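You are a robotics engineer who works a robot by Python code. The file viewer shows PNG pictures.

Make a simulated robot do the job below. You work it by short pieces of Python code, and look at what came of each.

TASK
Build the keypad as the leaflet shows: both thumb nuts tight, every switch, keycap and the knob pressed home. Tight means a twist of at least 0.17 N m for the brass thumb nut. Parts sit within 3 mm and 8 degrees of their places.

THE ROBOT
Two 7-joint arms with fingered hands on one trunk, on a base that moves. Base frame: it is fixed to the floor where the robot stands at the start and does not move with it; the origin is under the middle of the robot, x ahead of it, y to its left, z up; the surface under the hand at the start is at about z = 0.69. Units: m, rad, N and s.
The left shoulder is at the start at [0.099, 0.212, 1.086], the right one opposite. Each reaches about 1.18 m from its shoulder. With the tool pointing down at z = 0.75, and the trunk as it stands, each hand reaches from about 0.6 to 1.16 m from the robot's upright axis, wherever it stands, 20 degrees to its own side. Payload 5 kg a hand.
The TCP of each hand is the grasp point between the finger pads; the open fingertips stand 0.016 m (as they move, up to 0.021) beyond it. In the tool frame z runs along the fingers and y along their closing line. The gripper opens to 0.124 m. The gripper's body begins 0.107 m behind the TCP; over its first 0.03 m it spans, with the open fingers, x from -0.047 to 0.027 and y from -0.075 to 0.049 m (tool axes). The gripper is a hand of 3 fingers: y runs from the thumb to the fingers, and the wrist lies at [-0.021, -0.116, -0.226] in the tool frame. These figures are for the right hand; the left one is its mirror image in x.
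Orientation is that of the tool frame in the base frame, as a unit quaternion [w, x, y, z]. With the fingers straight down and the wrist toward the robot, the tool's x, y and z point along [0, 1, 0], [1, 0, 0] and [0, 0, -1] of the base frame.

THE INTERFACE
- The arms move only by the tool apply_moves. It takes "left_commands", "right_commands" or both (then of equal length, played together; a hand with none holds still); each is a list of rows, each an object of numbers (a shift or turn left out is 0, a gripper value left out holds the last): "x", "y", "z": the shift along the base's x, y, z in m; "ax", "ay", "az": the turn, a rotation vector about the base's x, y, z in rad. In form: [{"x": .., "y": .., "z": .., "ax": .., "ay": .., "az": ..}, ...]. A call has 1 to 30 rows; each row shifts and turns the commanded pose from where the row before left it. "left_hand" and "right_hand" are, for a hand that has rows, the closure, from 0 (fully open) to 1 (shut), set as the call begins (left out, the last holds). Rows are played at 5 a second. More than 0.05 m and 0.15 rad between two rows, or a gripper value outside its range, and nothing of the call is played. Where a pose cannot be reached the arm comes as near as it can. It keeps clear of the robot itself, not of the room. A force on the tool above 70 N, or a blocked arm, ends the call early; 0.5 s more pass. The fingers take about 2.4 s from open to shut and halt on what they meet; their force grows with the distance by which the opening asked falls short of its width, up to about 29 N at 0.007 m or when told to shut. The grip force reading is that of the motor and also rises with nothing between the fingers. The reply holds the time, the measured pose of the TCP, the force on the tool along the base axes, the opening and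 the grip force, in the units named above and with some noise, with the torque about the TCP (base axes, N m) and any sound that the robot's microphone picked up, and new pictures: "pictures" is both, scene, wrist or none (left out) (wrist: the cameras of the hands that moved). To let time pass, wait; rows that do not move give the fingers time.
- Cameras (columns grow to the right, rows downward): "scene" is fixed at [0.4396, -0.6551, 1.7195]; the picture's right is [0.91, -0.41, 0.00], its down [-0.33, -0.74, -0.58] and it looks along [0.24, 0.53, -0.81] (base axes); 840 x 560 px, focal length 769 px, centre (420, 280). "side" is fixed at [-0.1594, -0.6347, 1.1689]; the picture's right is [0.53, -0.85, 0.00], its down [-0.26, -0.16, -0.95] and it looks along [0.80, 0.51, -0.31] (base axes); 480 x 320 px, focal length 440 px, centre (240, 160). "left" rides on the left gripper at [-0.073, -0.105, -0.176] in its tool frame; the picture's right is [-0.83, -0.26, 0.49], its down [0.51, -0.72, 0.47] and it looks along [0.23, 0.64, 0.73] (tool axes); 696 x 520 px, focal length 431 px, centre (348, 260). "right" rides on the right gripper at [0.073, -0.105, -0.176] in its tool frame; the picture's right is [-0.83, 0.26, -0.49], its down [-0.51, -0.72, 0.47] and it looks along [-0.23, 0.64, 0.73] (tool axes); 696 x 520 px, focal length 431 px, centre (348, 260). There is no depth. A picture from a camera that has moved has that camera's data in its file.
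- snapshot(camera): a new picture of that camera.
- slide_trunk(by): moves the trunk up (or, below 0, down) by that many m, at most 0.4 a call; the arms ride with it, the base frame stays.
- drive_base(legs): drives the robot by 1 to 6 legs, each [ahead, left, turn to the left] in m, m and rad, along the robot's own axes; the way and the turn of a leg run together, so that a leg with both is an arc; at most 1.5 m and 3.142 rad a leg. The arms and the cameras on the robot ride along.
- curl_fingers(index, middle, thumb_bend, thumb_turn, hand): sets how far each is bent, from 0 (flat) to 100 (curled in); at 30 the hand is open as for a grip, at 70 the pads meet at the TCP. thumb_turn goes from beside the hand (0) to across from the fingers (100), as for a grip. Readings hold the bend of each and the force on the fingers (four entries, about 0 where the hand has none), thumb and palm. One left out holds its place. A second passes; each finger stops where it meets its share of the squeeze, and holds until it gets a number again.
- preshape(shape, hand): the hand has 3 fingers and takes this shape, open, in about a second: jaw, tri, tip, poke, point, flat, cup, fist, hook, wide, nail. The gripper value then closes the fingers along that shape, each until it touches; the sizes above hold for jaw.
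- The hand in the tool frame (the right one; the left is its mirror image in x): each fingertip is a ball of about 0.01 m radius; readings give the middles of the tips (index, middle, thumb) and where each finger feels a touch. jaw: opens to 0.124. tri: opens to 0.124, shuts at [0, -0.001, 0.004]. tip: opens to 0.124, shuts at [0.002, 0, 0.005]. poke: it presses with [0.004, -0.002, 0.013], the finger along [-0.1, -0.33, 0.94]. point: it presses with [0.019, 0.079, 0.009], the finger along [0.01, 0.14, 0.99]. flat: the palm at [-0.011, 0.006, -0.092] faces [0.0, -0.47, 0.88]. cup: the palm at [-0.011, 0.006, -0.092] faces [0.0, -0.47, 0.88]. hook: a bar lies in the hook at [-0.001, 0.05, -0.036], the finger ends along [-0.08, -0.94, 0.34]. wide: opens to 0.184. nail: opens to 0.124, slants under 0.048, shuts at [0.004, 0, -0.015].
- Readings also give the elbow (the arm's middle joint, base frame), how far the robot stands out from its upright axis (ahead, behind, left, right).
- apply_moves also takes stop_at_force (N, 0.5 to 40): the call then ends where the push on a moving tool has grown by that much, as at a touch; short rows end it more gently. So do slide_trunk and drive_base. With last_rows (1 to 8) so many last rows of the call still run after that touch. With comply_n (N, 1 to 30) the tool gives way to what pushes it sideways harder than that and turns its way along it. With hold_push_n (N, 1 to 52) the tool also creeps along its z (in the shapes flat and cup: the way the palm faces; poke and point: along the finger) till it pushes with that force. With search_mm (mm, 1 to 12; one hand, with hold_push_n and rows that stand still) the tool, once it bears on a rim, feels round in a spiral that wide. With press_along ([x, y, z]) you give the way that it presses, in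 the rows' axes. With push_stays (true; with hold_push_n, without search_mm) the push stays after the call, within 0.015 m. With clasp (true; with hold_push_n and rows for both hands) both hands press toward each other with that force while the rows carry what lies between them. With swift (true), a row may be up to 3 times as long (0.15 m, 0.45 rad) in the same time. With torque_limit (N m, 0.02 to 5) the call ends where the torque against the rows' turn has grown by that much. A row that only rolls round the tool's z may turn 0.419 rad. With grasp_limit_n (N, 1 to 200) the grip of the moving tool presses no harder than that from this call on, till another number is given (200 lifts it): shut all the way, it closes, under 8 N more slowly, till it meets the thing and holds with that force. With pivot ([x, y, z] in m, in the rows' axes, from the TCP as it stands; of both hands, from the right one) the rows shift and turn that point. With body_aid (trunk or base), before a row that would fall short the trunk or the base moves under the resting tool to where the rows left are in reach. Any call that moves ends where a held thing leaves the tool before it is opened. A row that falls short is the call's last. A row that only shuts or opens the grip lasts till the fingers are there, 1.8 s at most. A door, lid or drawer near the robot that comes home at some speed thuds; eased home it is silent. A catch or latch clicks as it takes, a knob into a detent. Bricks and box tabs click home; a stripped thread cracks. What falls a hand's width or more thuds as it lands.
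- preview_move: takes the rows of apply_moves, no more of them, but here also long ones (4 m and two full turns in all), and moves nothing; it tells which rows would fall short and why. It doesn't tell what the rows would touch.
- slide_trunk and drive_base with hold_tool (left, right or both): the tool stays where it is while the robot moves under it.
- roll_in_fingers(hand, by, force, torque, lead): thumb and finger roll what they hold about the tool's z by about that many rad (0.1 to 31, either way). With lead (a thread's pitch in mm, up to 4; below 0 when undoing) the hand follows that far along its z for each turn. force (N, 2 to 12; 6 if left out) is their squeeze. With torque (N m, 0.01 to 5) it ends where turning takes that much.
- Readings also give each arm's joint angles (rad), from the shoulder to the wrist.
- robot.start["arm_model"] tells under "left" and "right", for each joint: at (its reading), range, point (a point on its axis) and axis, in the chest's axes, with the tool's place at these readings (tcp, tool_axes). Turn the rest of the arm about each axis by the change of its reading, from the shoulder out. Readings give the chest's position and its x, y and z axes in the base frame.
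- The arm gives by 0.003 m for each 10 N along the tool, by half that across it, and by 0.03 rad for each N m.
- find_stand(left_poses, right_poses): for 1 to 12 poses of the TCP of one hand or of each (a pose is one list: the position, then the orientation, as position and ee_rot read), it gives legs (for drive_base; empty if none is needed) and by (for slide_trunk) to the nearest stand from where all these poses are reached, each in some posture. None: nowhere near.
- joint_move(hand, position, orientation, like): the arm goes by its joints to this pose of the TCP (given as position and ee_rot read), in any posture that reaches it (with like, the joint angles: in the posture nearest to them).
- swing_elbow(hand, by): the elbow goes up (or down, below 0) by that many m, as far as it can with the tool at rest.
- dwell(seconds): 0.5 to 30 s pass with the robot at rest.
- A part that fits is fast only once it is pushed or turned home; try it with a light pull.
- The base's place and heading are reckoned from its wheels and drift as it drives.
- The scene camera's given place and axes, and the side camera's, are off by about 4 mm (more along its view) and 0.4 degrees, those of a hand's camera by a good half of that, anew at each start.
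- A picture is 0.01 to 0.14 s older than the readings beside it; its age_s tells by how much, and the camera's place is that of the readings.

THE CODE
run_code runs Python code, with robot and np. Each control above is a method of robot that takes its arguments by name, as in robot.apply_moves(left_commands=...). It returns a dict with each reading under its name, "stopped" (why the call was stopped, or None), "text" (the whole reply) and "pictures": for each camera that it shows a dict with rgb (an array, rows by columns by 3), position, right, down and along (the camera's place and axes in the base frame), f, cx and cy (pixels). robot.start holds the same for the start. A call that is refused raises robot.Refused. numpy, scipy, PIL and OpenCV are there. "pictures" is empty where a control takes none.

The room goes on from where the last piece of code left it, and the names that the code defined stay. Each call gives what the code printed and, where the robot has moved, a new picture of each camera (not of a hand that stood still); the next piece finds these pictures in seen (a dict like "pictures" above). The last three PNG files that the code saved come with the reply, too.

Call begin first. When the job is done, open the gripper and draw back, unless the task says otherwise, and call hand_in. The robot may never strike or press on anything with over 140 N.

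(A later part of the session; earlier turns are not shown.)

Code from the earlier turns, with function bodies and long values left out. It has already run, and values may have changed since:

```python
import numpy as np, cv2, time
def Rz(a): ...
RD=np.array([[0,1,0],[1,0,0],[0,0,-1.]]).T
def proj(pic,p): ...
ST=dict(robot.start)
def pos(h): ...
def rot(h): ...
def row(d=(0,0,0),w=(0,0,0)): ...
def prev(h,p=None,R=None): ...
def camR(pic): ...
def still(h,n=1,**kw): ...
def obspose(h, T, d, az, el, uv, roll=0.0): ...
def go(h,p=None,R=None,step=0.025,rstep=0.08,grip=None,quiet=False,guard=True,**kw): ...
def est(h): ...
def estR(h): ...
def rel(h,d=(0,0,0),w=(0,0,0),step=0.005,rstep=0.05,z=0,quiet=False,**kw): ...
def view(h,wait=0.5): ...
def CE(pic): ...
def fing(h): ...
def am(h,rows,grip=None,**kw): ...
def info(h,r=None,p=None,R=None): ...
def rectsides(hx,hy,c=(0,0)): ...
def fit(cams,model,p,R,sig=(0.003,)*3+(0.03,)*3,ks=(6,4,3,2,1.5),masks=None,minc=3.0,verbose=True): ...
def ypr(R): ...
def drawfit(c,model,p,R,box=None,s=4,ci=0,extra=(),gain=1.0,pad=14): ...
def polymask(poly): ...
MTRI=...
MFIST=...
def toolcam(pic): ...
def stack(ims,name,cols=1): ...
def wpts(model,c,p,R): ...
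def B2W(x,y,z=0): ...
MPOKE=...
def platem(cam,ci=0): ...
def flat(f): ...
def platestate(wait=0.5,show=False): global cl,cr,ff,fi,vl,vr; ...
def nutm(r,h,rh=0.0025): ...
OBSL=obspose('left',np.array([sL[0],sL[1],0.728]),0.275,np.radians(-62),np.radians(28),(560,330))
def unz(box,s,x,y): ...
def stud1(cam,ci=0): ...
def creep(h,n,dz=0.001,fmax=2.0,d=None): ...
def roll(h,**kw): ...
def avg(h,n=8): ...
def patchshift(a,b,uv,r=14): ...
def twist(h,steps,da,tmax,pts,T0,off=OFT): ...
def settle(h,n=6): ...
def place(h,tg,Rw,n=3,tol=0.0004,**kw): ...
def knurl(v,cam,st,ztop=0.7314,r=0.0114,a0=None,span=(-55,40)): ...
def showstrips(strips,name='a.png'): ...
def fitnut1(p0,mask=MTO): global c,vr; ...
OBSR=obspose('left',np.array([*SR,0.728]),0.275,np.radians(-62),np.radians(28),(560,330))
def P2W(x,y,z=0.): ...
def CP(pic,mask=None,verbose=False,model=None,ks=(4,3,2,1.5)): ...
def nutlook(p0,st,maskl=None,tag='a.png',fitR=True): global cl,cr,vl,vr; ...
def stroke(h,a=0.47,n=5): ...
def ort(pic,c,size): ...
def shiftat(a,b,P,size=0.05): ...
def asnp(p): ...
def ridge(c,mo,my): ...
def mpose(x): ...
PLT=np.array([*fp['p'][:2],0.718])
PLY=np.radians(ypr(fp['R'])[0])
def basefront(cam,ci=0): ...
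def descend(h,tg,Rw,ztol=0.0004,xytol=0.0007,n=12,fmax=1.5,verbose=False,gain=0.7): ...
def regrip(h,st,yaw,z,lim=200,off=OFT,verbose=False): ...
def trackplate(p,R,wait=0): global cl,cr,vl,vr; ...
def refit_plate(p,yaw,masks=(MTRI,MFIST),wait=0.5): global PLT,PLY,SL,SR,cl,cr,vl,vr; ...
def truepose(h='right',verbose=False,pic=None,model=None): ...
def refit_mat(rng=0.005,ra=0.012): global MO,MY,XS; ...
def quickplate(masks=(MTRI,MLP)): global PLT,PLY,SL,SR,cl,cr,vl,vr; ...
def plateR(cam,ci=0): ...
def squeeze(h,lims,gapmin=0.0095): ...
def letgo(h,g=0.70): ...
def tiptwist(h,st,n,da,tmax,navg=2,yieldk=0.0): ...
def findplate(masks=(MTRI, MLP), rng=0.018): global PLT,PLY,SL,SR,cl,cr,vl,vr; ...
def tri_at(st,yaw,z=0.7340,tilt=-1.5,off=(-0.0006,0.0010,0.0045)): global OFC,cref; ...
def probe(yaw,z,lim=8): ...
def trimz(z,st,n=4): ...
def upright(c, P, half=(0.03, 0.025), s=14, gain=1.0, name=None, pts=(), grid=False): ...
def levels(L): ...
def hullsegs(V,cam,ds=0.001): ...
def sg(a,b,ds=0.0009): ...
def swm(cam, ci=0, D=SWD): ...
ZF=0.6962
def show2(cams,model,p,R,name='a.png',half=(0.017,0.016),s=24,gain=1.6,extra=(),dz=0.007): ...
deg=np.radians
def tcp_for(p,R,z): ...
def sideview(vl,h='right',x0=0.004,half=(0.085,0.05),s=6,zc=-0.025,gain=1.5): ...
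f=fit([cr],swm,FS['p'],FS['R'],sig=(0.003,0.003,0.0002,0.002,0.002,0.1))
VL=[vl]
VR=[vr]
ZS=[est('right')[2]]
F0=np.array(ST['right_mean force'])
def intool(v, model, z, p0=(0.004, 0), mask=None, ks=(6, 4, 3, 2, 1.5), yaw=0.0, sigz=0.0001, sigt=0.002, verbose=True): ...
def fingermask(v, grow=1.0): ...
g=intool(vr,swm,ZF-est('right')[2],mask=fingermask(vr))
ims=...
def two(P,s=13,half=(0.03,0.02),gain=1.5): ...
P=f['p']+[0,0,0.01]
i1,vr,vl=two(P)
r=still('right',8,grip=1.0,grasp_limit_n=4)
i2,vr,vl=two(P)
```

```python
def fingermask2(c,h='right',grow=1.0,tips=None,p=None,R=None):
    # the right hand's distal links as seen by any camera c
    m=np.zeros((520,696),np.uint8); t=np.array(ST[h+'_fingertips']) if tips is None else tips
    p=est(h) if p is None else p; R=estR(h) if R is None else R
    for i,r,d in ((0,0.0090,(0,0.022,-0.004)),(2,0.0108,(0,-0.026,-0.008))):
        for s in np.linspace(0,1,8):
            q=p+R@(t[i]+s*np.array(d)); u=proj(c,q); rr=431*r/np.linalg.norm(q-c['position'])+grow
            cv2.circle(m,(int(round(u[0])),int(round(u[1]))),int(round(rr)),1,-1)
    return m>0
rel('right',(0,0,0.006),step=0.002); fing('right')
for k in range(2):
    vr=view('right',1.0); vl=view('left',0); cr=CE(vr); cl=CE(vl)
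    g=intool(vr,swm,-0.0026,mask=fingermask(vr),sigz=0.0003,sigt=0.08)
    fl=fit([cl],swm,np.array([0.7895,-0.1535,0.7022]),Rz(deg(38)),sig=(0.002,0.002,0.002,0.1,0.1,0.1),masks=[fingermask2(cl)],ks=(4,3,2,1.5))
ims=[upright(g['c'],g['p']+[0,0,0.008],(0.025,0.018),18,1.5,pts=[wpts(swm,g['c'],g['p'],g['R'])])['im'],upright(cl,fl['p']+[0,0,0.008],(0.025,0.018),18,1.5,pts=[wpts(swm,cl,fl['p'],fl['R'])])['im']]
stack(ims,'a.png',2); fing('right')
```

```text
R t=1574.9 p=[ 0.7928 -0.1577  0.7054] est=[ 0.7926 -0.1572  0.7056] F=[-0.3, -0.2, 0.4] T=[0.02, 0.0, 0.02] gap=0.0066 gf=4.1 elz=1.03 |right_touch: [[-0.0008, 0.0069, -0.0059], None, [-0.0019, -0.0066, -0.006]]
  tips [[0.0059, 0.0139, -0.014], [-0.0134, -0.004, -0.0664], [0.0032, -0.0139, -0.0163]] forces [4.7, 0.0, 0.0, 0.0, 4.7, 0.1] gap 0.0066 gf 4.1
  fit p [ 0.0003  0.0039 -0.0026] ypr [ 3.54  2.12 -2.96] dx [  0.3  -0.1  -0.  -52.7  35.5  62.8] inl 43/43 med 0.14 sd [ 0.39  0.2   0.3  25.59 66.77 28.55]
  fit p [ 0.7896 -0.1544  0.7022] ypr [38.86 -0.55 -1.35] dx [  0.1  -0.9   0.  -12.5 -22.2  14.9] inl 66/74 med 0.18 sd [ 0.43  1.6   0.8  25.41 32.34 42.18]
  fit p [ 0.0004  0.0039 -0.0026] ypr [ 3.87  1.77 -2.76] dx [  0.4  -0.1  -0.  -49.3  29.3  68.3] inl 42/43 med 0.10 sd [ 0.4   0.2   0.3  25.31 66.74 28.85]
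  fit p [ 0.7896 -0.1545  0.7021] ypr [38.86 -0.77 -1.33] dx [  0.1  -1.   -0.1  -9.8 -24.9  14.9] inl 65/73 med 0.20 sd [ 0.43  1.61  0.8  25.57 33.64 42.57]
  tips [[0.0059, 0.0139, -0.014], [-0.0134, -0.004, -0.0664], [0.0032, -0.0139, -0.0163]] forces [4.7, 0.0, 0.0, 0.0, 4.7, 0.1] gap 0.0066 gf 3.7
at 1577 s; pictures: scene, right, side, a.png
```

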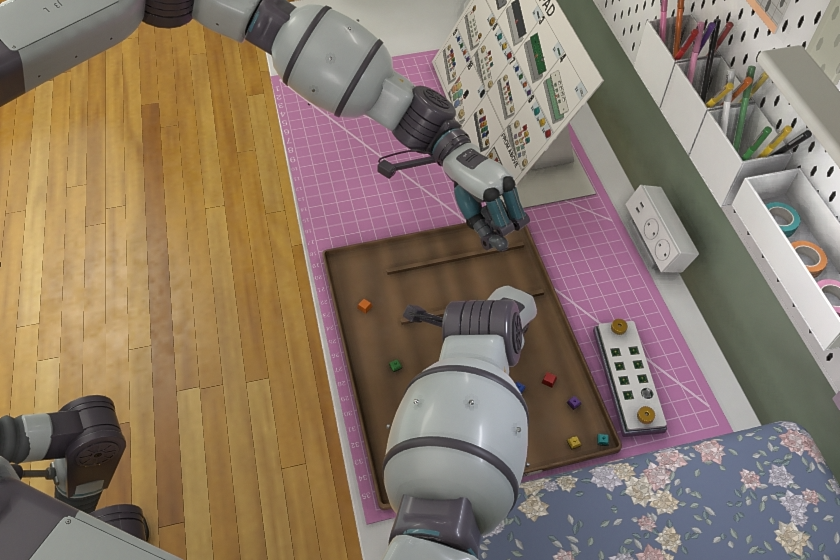

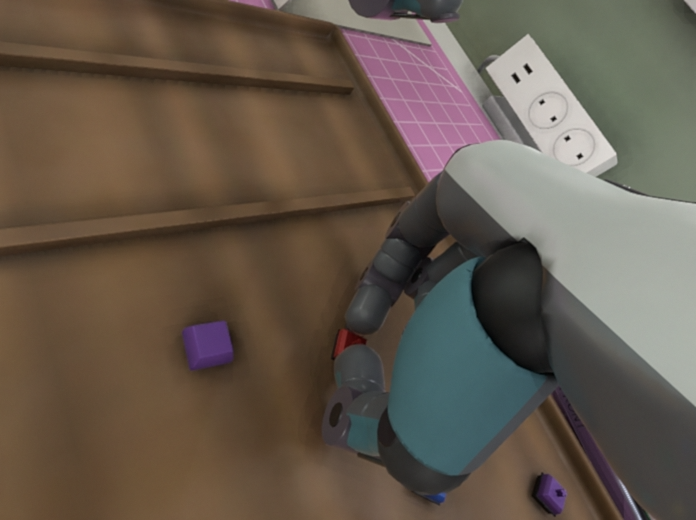

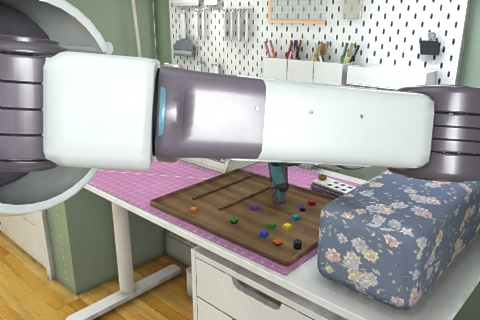

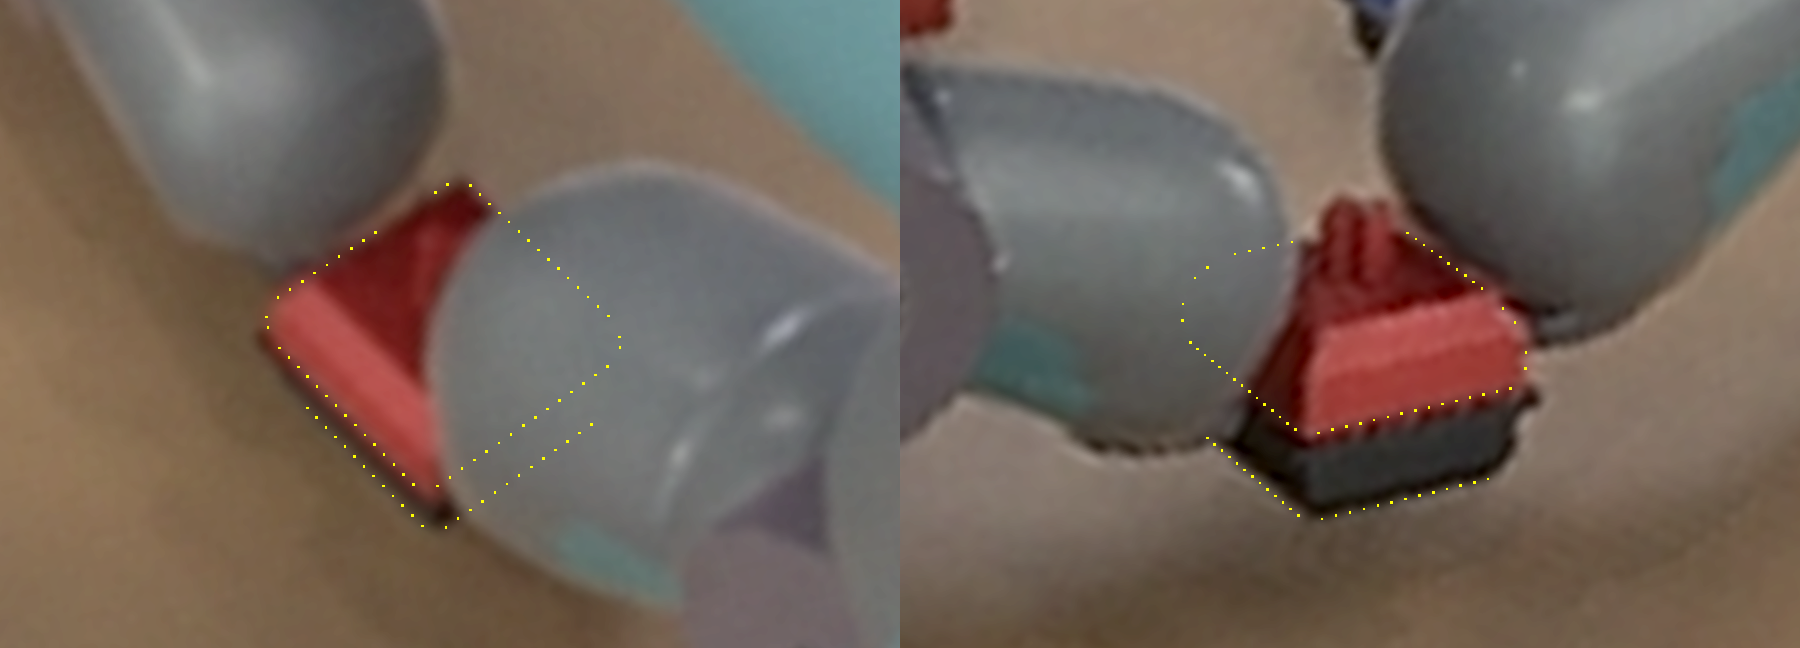

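```python
INH=dict(p=np.array([0.0003,0.0039,-0.0026]),yaw=deg(4.5))
rel('right',(0,0,0.05),step=0.008)
print(OBSL[0],OBSR[0])
HOLE={'red':(0.014,0.036),'yellow':(0.014,0.012),'teal':(0.014,-0.012),'knob':(0.014,-0.036),'purple':(-0.014,0.036),'orange':(-0.014,0.012),'green':(-0.014,-0.012),'blue':(-0.014,-0.036)}
T=P2W(0,0.024,0.004)
pl,Rl=obspose('left',T,0.29,deg(-65),deg(27),(560,330))
prev('left',pl,Rl) if 'prev' in globals() else None
```

```text
R t=1578.6 p=[ 0.7939 -0.1559  0.755 ] est=[ 0.793  -0.1568  0.7554] F=[0.2, 0.3, -0.5] T=[-0.02, 0.01, -0.03] gap=0.0066 gf=4.3 elz=1.05 |right_touch: [[-0.0001, 0.0069, -0.0065], None, [-0.002, -0.0072, -0.0059]]
[ 1.0099 -0.128   0.7948] [ 0.9728 -0.2668  0.7948]
yaw,pitch [-59.6575 -42.2711] cam [ 0.8494 -0.0206  0.8537] tcp [ 1.0115 -0.1529  0.7948] wrist [0.9095 0.0629 0.884 ]
every row is in reach
left fingertips at the last pose, as now bent (base frame): [[0.979, -0.112, 0.842], [0.996, -0.1, 0.841], [0.988, -0.166, 0.826]]
at 1579 s; pictures: scene, right, side
```

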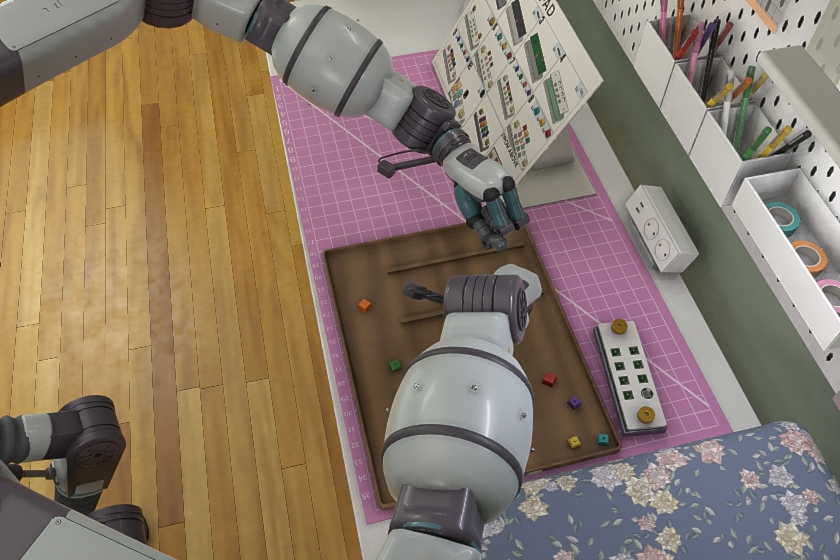

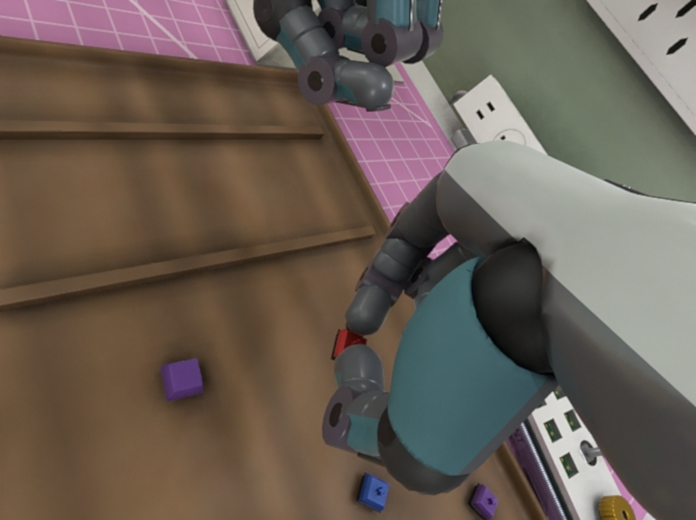

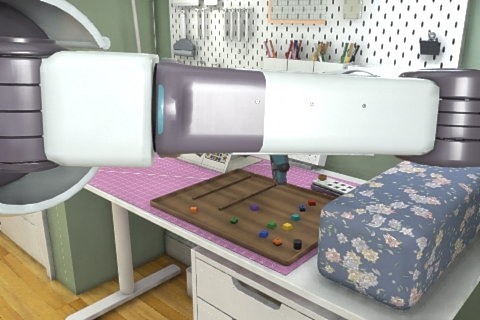

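```python
pl=pl+[-0.003,0.01,0]
go('left',pl+[0,0,0.01],Rl,step=0.02); go('left',pl,Rl,step=0.01)
def hand_for(pw,yaw,inh):
    # tool pose that puts the held part's origin at pw with world yaw
    Rh=Rz(yaw-inh['yaw']); return np.asarray(pw)-Rh@inh['p'], Rh@RD
H=P2W(*HOLE['red'],-0.0004)
p,R=hand_for(H+[0,0,0.035],PLY,INH)
go('right',p+[-0.04,-0.04,0.005],R,step=0.015,rstep=0.06)
go('right',p,R,step=0.01,stop_at_force=2.5)
f=findplate(masks=(MTRI,MFIST),rng=0.006); print(PLT,np.degrees(PLY))
stack([drawfit(cr,platem,PLT,Rz(PLY),s=4),drawfit(cl,platem,PLT,Rz(PLY),s=4)],'a.png',2); fing('right')
```

```text
(resync left [-4.8 -2.6 -0.7] [-0.003  0.002 -0.001] )
L t=1580.8 p=[ 1.0037 -0.1455  0.8041] est=[ 1.0037 -0.1455  0.8041] F=[-0.4, -0.3, 0.8] T=[-0.02, -0.03, 0.01] gap=0.0000 gf=0.2 elz=1.04 eR=[-0.003, 0.002, -0.001] |right_touch: [[0.0, 0.0068, -0.0065], None, [-0.0022, -0.0069, -0.0064]]
L t=1581.6 p=[ 1.0105 -0.1407  0.796 ] est=[ 1.0095 -0.1418  0.7954] F=[0.1, 0.2, -0.8] T=[0.0, -0.01, 0.02] gap=0.0000 gf=0.1 elz=1.04 eR=[0.001, -0.002, -0.004] |right_touch: [[-0.0007, 0.0073, -0.0058], None, [-0.0017, -0.0071, -0.0055]]
R t=1586.2 p=[ 0.9344 -0.2927  0.7585] est=[ 0.9342 -0.2923  0.7591] F=[-0.1, 0.9, -0.3] T=[0.04, 0.0, -0.01] gap=0.0066 gf=4.1 elz=1.05 eR=[-0.007, -0.0, -0.003] |right_touch: [[0.0003, 0.0073, -0.006], None, [-0.0027, -0.0068, -0.0063]]
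R t=1588.9 p=[ 0.9723 -0.251   0.756 ] est=[ 0.9732 -0.2511  0.7555] F=[0.0, -0.6, -0.8] T=[-0.01, -0.01, -0.02] gap=0.0066 gf=4.2 elz=1.05 eR=[0.001, -0.004, -0.003] |right_touch: [[-0.0002, 0.0069, -0.0063], None, [-0.002, -0.0069, -0.0057]]
  fit p [ 0.9516 -0.2781  0.7174] ypr [-18.37  -0.15  -0.19] dx [ 0.3 -0.5 -0.6 -4.  -1.5 -8.1] inl 367/467 med 0.08 sd [0.07 0.12 0.08 1.19 1.77 1.29]
[ 0.9516 -0.2781  0.718 ] -18.36781887829321
  tips [[0.0059, 0.0139, -0.014], [-0.0134, -0.004, -0.0664], [0.0032, -0.0139, -0.0163]] forces [4.7, 0.0, 0.1, 0.0, 4.8, 0.1] gap 0.0066 gf 3.4
at 1589 s; pictures: scene, right, left, side, a.png
```

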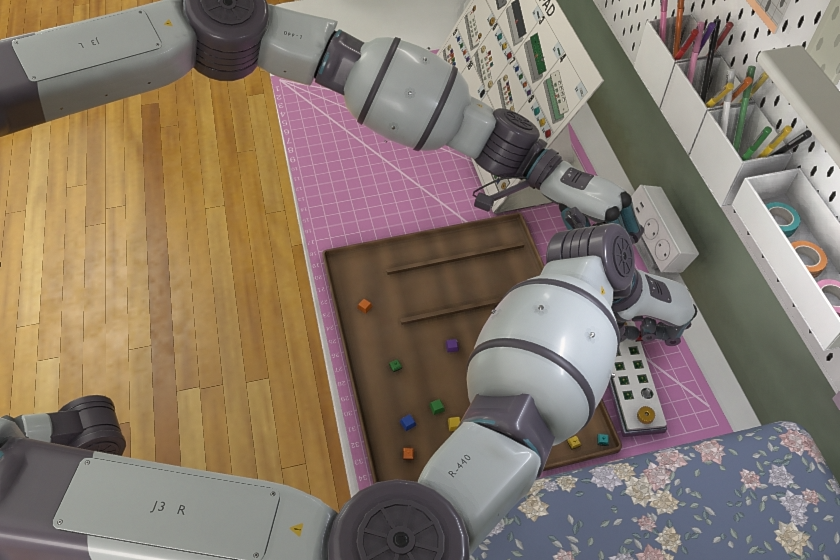

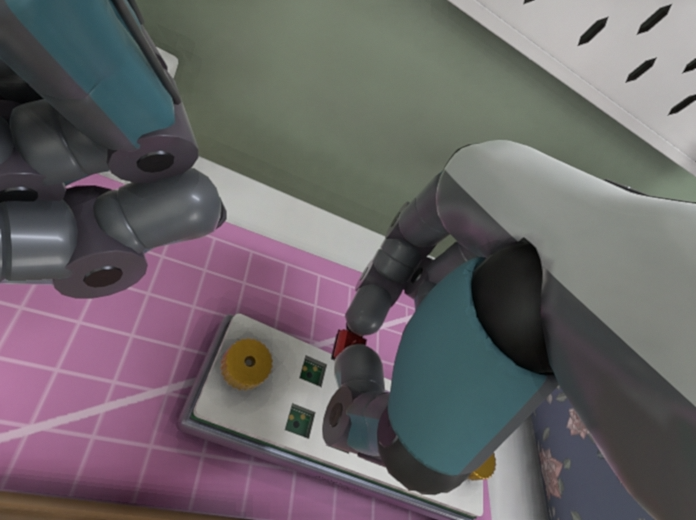

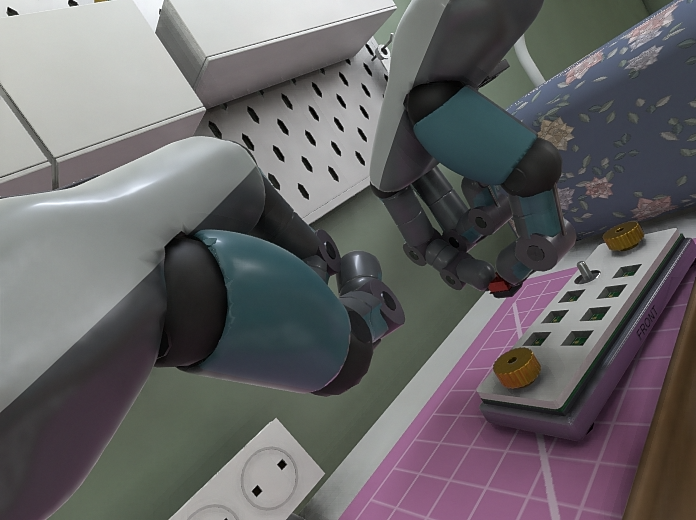

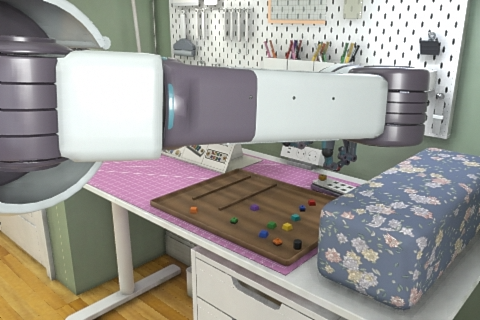

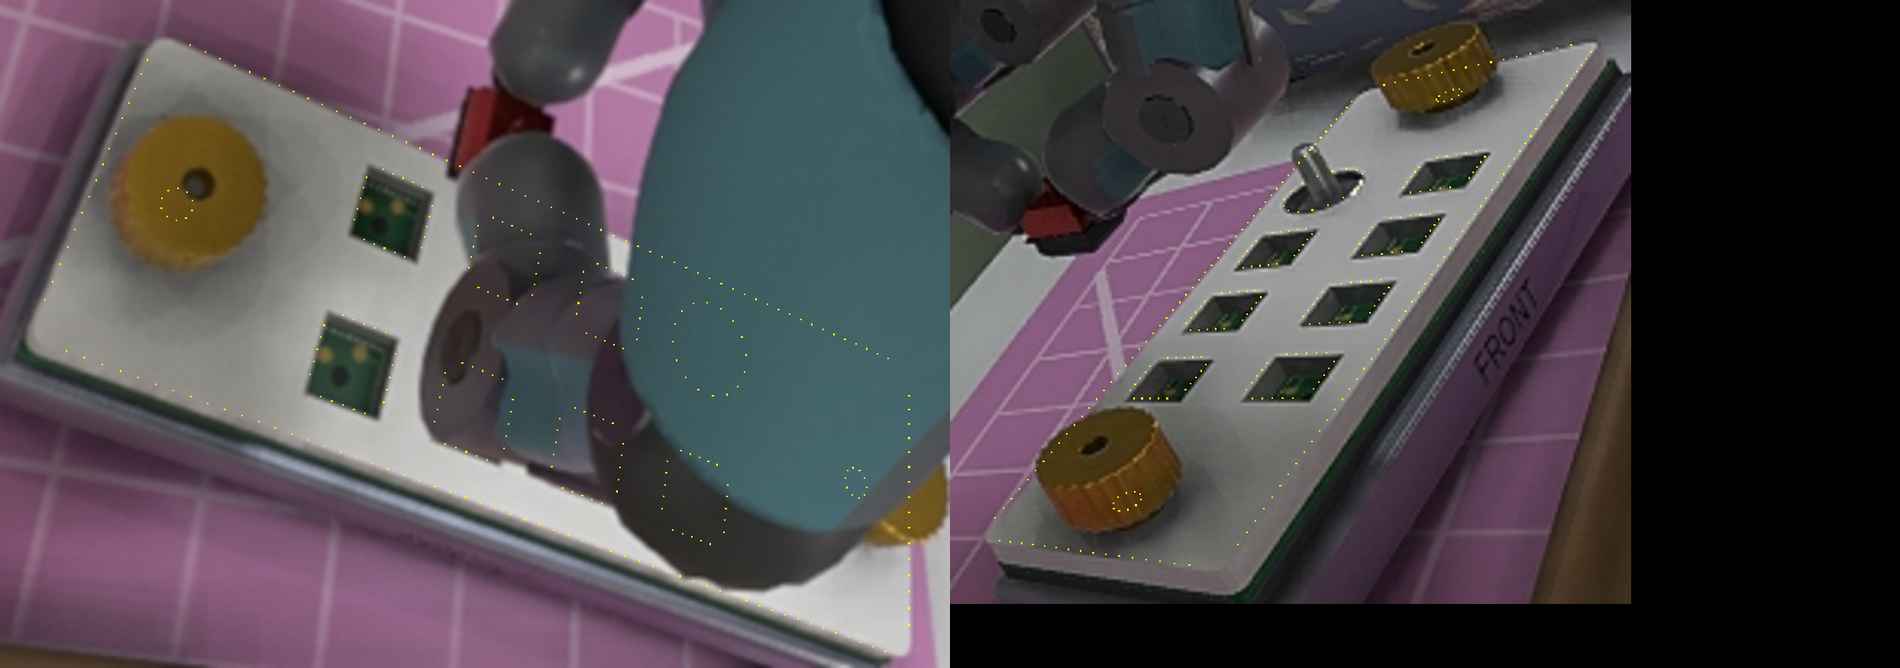

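```python
p0=est('right'); R0=estR('right')
go('right',(0.90,-0.31,0.78),R0,step=0.015)
go('right',(0.89,-0.31,0.93),R0,step=0.02,stop_at_force=3)
vl=view('left'); cl=CE(vl); ps=est('right')+estR('right')@RD@INH['p']; print(proj(cl,ps))
upright(cl,ps+[0,0,0.004],(0.025,0.018),20,2.5,name='a.png');
```

```text
R t=1591.2 p=[ 0.9003 -0.3101  0.7801] est=[ 0.9002 -0.3101  0.7801] F=[-0.1, -0.3, -0.1] T=[0.01, 0.03, -0.02] gap=0.0066 gf=4.2 elz=1.05 eR=[0.001, -0.004, -0.001] |right_touch: [[-0.0005, 0.007, -0.006], None, [-0.0013, -0.0074, -0.0065]]
R t=1598.1 p=[ 0.8896 -0.3096  0.9319] est=[ 0.8902 -0.3094  0.9312] F=[1.4, -0.5, -0.1] T=[-0.01, -0.03, 0.01] gap=0.0066 gf=3.5 elz=1.11 eR=[0.002, -0.001, -0.001] |right_touch: [[-0.0004, 0.0067, -0.0051], None, [-0.0015, -0.0066, -0.007]]
[512.37   -64.3788]
at 1599 s; pictures: scene, right, side, a.png
```

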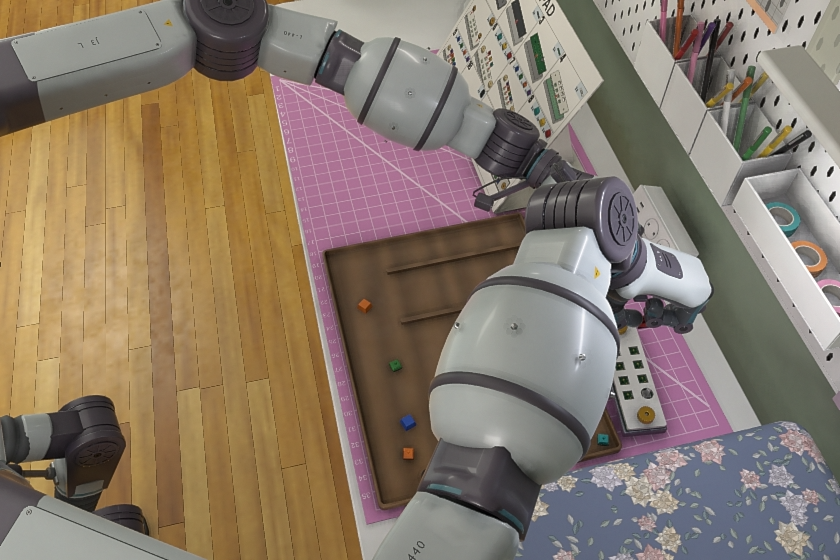

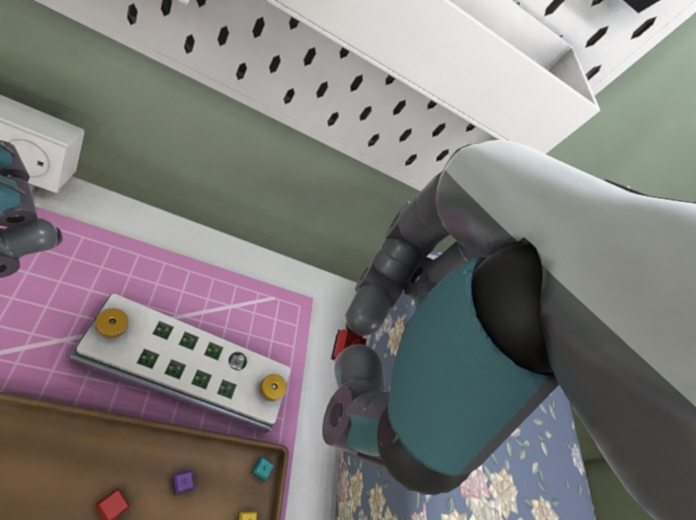

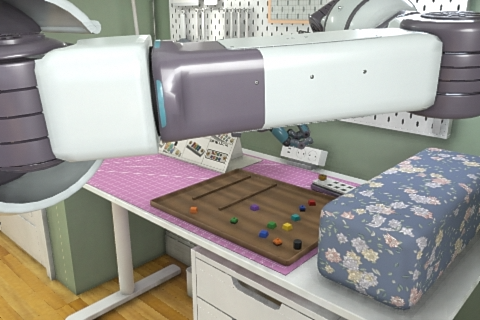

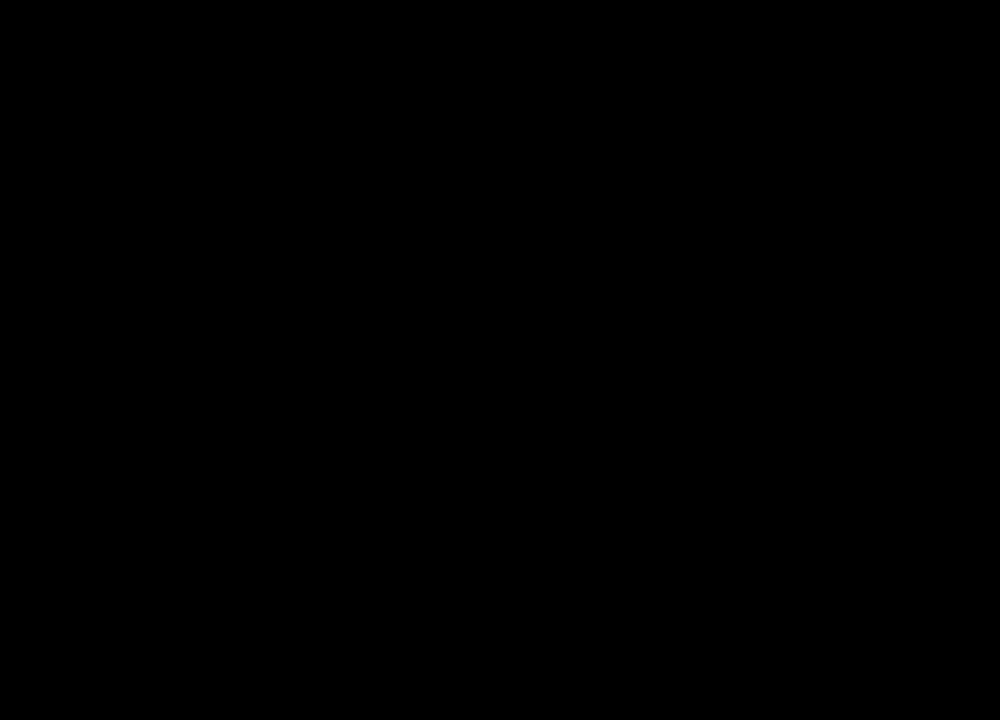

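```python
for q in [(0.92,-0.29,0.885),(0.93,-0.28,0.89),(0.92,-0.30,0.89)]: print(q,proj(cl,q))
go('right',(0.925,-0.295,0.888),R0,step=0.015,stop_at_force=3)
vl=view('left'); cl=CE(vl); ps=est('right')+estR('right')@RD@INH['p']; print(proj(cl,ps))
upright(cl,ps+[0,0,0.004],(0.025,0.018),20,2.5,name='a.png');
```

```text
(0.92, -0.29, 0.885) [498.8493  43.2473]
(0.93, -0.28, 0.89) [474.1218  48.7239]
(0.92, -0.3, 0.89) [499.3774  34.3367]
R t=1601.3 p=[ 0.9249 -0.2959  0.8871] est=[ 0.925  -0.2954  0.8876] F=[-0.2, 0.4, -0.9] T=[-0.04, 0.01, -0.01] gap=0.0066 gf=4.1 elz=1.10 eR=[0.002, 0.002, 0.009] |right_touch: [[0.0005, 0.007, -0.0052], None, [-0.0019, -0.0068, -0.0058]]
[489.628   50.5935]
at 1602 s; pictures: scene, right, side, a.png
```

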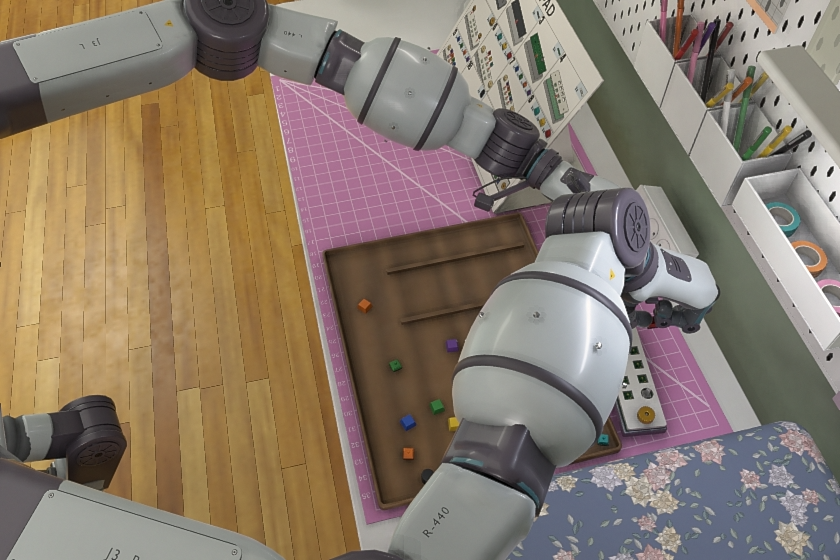

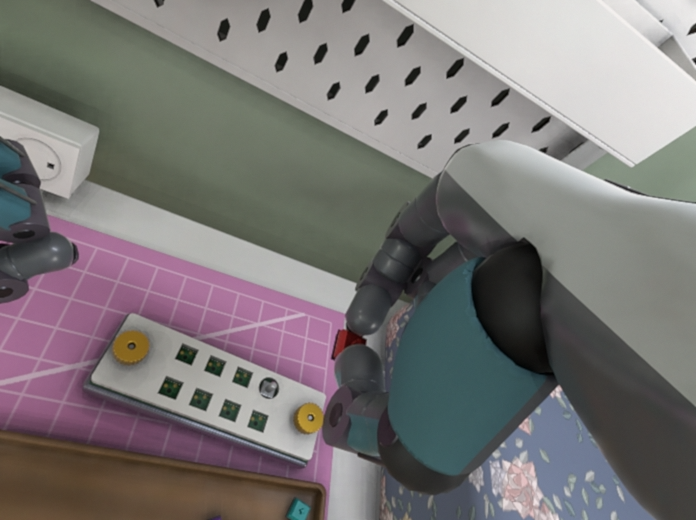

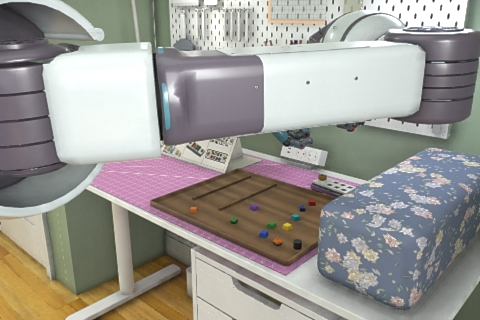

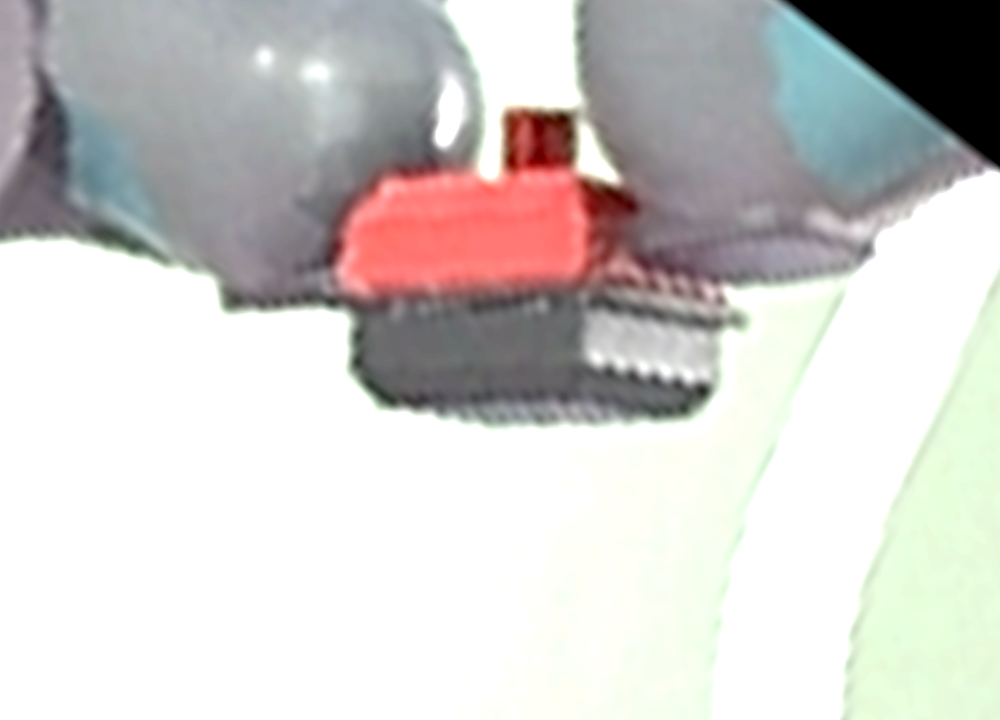

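```python
LINKS={'nail':[(0,[((0,0,0),0.0090),((0,0.022,-0.004),0.0115),((0,0.040,-0.030),0.013)]),(2,[((0,0,0),0.0108),((0,-0.027,-0.007),0.0135),((0,-0.033,-0.045),0.015)])],
       'tip':[(0,[((0,0,0),0.0090),((0,0.012,-0.013),0.0115),((0,0.022,-0.045),0.013)]),(2,[((0,0,0),0.0108),((0,-0.012,-0.022),0.0135),((0,-0.028,-0.064),0.015)])]}
def handmask(c,p,R,tips,grow=1.0,shape=None):
    m=np.zeros((520,696),np.uint8)
    for i,L in LINKS[shape or ST['right_shape']]:
        for (a,ra),(b,rb) in zip(L[:-1],L[1:]):
            for s in np.linspace(0,1,12):
                q=p+R@(tips[i]+(1-s)*np.array(a)+s*np.array(b)); u=proj(c,q); rr=431*((1-s*s)*ra+s*s*rb)/np.linalg.norm(q-c['position'])/((q-c['position'])@c['along']/np.linalg.norm(q-c['position']))**1.2+grow
                cv2.circle(m,(int(round(u[0])),int(round(u[1]))),int(round(rr)),1,-1)
    return m>0
def blob(c,P,r):
    m=np.zeros((520,696),np.uint8); u=proj(c,P); cv2.circle(m,(int(round(u[0])),int(round(u[1]))),int(431*r/np.linalg.norm(P-c['position'])+1.5),1,-1); return m>0
MBODY=polymask([(696,190),(600,170),(500,130),(450,140),(385,190),(385,330),(380,400),(400,490),(450,490),(560,390),(640,520),(696,520)])
PLACED={}   # name -> radius of what stands in that hole
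def cams2(wait=0.4,held=None):
    vr=view('right',wait); vl=view('left',0); out=[]; p,R=est('right'),estR('right'); masks=[]
    for v,m0 in ((vr,MBODY),(vl,MFIST)):
        c0=CE(v); hm=handmask(c0,p,R,vr['tips'],grow=1.0 if v is vr else 2.0)|m0 if ST['right_shape'] in LINKS else (MPOKE if v is vr else m0)
        m=hm.copy()
        if held is not None: m|=blob(c0,held+[0,0,0.006],0.0115)
        for n,(h,r) in PLACED.items(): m|=blob(c0,P2W(*HOLE[n],h),r)
        out.append(CP(v,mask=m)); masks.append(hm)
    ct=toolcam(vr); Rt=camR(out[0])@camR(ct).T; pt=out[0]['position']-Rt@ct['position']
    return out,masks,pt,Rt
def held_pose(p,R,inh): 
    Q=R@RD.T; return p+Q@inh['p'], Q@inh.get('R',Rz(inh['yaw']))
def toplate(p,R,name):
    d=Rz(PLY).T@(p-P2W(*HOLE[name])); a=ypr(Rz(PLY).T@R); return np.round(d*1000,2),np.round(a,1)
def measure(name,inh,model,wait=0.4,img=None,verbose=True,s=16):
    cams,masks,pt,Rt=cams2(wait,held_pose(est('right'),estR('right'),inh)[0])
    p,R=held_pose(pt,Rt,inh)
    f=fit(cams,model,p,R,sig=(0.001,0.001,0.001,0.05,0.05,0.05),masks=masks,ks=(3,2,1.5),verbose=False)
    if verbose: print('  by hand',*toplate(p,R,name),'| seen',*toplate(f['p'],f['R'],name),'inl',f['inl'],f['n'],'plate inl',[c['inl'] for c in cams],'F',ST.get('right_mean force'))
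    if img:
        hp=np.array([P2W(HOLE[name][0]+a*0.007,HOLE[name][1]+b*0.007) for a in (-1,1) for b in (-1,1)])
        show2(cams,model,f['p'],f['R'],name=img,half=(0.028,0.02),s=s,gain=1.5,extra=[hp],dz=0.003)
    f['cams']=cams; f['pt']=pt; f['Rt']=Rt; return f
H=P2W(*HOLE['red'])
p,R=hand_for(H+[0,0,0.006],PLY,INH)
go('right',(0.93,-0.29,0.78),R,step=0.02,quiet=True)
go('right',p+[0,0,0.02],R,step=0.012,stop_at_force=3,quiet=True)
go('right',p,R,step=0.004,stop_at_force=2)
f=measure('red',INH,swm,img='a.png')
```

```text
R t=1608.2 p=[ 0.9743 -0.2503  0.7263] est=[ 0.9744 -0.2513  0.7265] F=[0.6, -0.1, 0.4] T=[0.01, 0.06, -0.01] gap=0.0066 gf=4.2 elz=1.03 eR=[-0.003, 0.001, 0.0] |right_touch: [[0.0005, 0.0062, -0.0059], None, [-0.0021, -0.0074, -0.0065]]
Traceback (most recent call last):
  File "code175", line 43, in <module>
    f=measure('red',INH,swm,img='a.png')
  File "code175", line 30, in measure
    cams,masks,pt,Rt=cams2(wait,held_pose(est('right'),estR('right'),inh)[0])
                     ~~~~~^^^^^^^^^^^^^^^^^^^^^^^^^^^^^^^^^^^^^^^^^^^^^^^^^^^
  File "code175", line 16, in cams2
    vr=view('right',wait); vl=view('left',0); out=[]; p,R=est('right'),estR('right'); masks=[]
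Refused: 0.4 is not a number from 0.5 to 30
at 1608 s; pictures: scene, right, side
```

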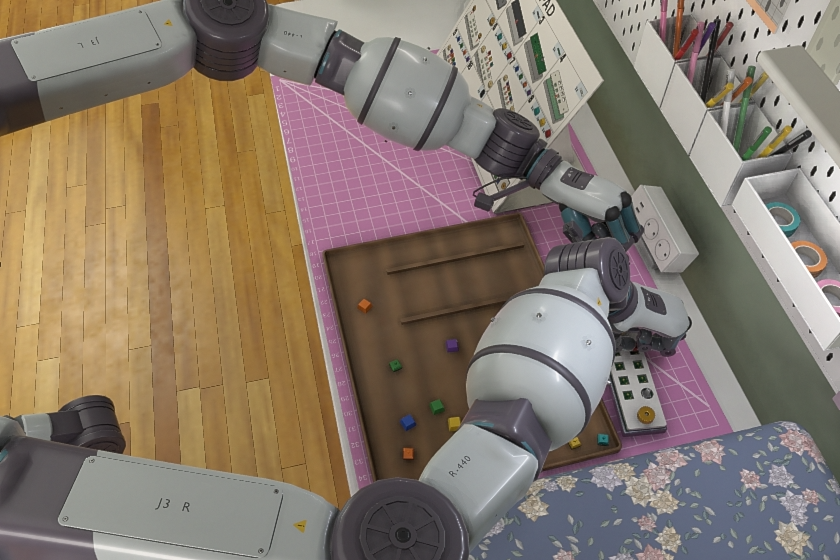

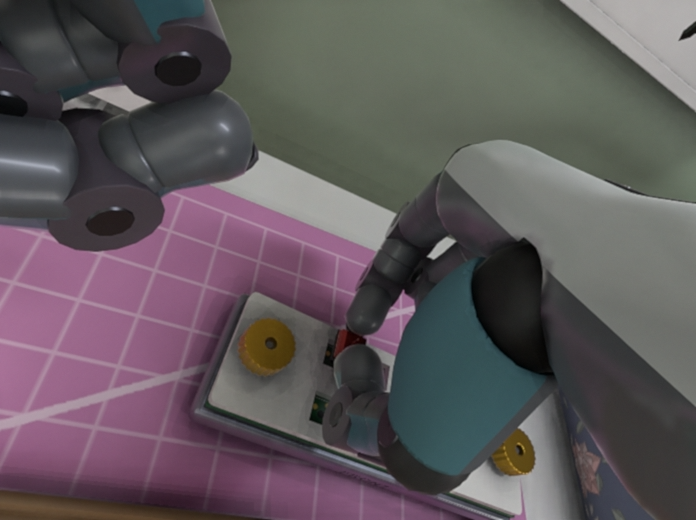

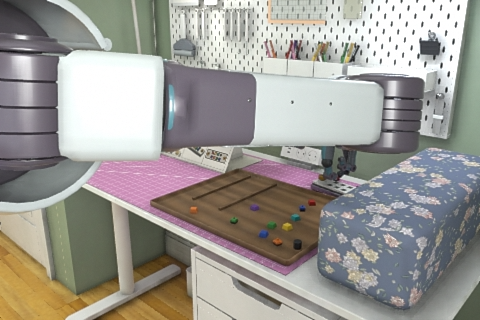

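```python
measure.__defaults__=(0.5,None,True,16); cams2.__defaults__=(0.5,None)
f=measure('red',INH,swm,img='a.png'); print(f['cams'][0]['position'],f['cams'][1]['position'],pos('left')+rot('left')@np.array(ST['left_fingertips'][2]))
```

```text
by hand [ 0.61 -1.93  3.49] [-0.3  0.  -0.2] | seen [ 0.02 -0.95  5.24] [-0.6 -0.6 -2.3] inl 74 100 plate inl [75, 196] F [-0.29, -0.06, 0.2]
[ 0.9094 -0.1425  0.9016] [ 0.8507 -0.0086  0.8563] [ 0.9868 -0.1534  0.8258]
at 1609 s; pictures: scene, side, a.png
```

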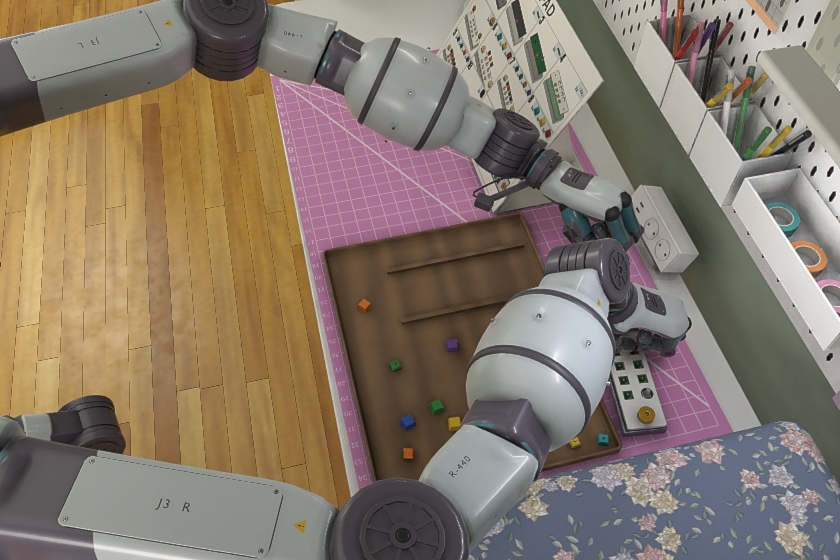

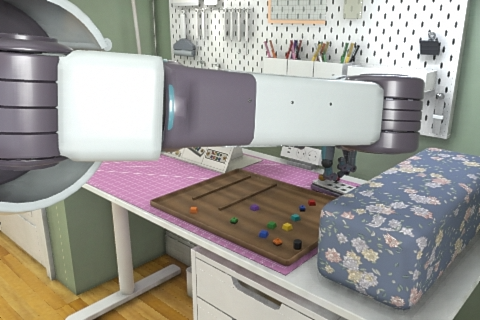

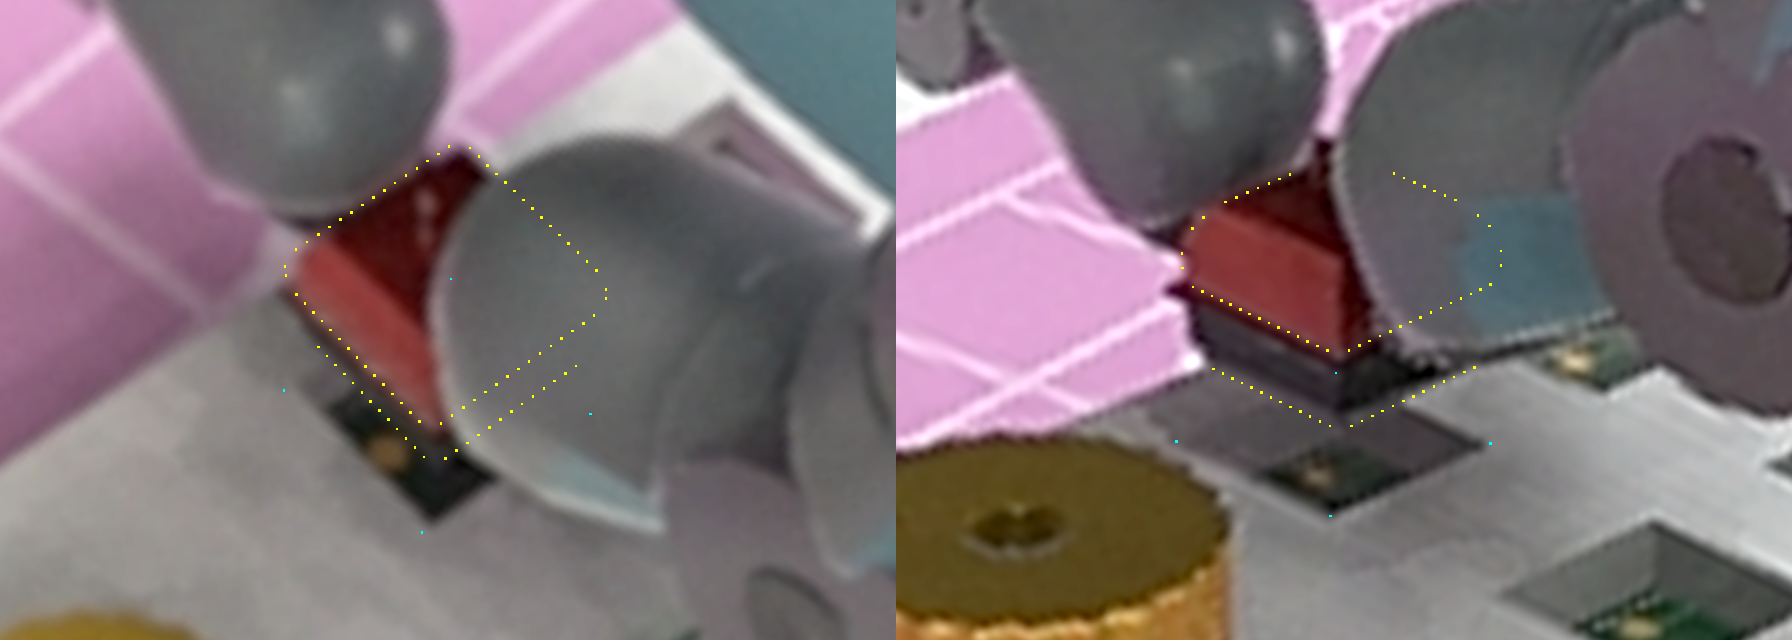

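```python
def solidmodel(pieces,extra=(),ds=0.0008):
    # pieces: (colour, [(h,w),...], use_outline); square frusta about the z axis
    def inside(Q,L,eps):
        hs,ws=np.array(L).T; w=np.interp(Q[...,2],hs,ws)/2
        return (Q[...,2]>hs[0]+eps)&(Q[...,2]<hs[-1]-eps)&(np.maximum(np.abs(Q[...,0]),np.abs(Q[...,1]))<w-eps)
    def m(cam,ci=0):
        out=[]; ts=np.arange(0.0002,0.024,0.0002)
        for k,(col,L,use) in enumerate(pieces):
            if not use: continue
            M=np.vstack([sg(a,b,ds) for a,b in hullsegs(levels(L),cam)]); u=cam-M[:,:3]; u/=np.linalg.norm(u,axis=1)[:,None]
            Fw=M[:,None,:3]+u[:,None]*ts[None,:,None]; Bk=M[:,None,:3]-u[:,None]*ts[None,:,None]; keep=np.ones(len(M),bool)
            for j,(c2,L2,_) in enumerate(pieces):
                if j==k: continue
                keep&=~inside(Fw,L2,0.00003).any(1)
                if c2==col: keep&=~inside(Bk,L2,-0.0001).any(1)
            out.append(M[keep])
        for h,w in extra:
            for a,b,n in rectsides(w/2,w/2):
                if (cam[:2]-a)@n>0: out.append(sg(np.array([*a,h]),np.array([*b,h]),ds))
        return [np.vstack(out)]
    return m
mm=lambda L:[(h/1000,w/1000) for h,w in L]
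SW=solidmodel([('k',mm([(0,11.2),(2,13.4),(5,13.4)]),True),('k',mm([(5,15.6),(5.8,15.6)]),True),('c',mm([(5.8,14),(8.8,14),(11,11)]),True),('c',mm([(11,3.4),(15,3.4)]),False)])
cams,masks,pt,Rt=cams2(0.5,f['p'])
g=fit(cams[1:],SW,f['p'],f['R'],sig=(0.001,0.001,0.001,0.05,0.05,0.05),masks=masks[1:],ks=(3,2,1.5)); print(toplate(g['p'],g['R'],'red'))
print([c['pf'] for c in cams], pt-est('right'))
ims=[drawfit(cams[0],platem,PLT,Rz(PLY),s=3,gain=1.4),upright(cams[1],g['p']+[0,0,0.003],(0.028,0.02),16,1.5,pts=[wpts(SW,cams[1],g['p'],g['R'])])['im']]
stack(ims,'a.png',2)
```

```text
fit p [ 0.9761 -0.2492  0.7234] ypr [-18.87  -0.7   -2.3 ] dx [ 0.2  0.   0.2 -0.8 -1.1  1.2] inl 63/66 med 0.20 sd [ 0.5   0.78  0.47 27.4  25.85 33.37]
(array([ 0.17, -0.88,  5.4 ]), array([-0.5, -0.7, -2.3]))
[array([-0.    ,  0.0013,  0.0005, -0.0008,  0.0006,  0.0023]), array([-0.0002,  0.0007, -0.0002, -0.0006,  0.0001,  0.0046])] [ 0.     -0.0024 -0.0023]
at 1609 s; pictures: scene, side, a.png
```

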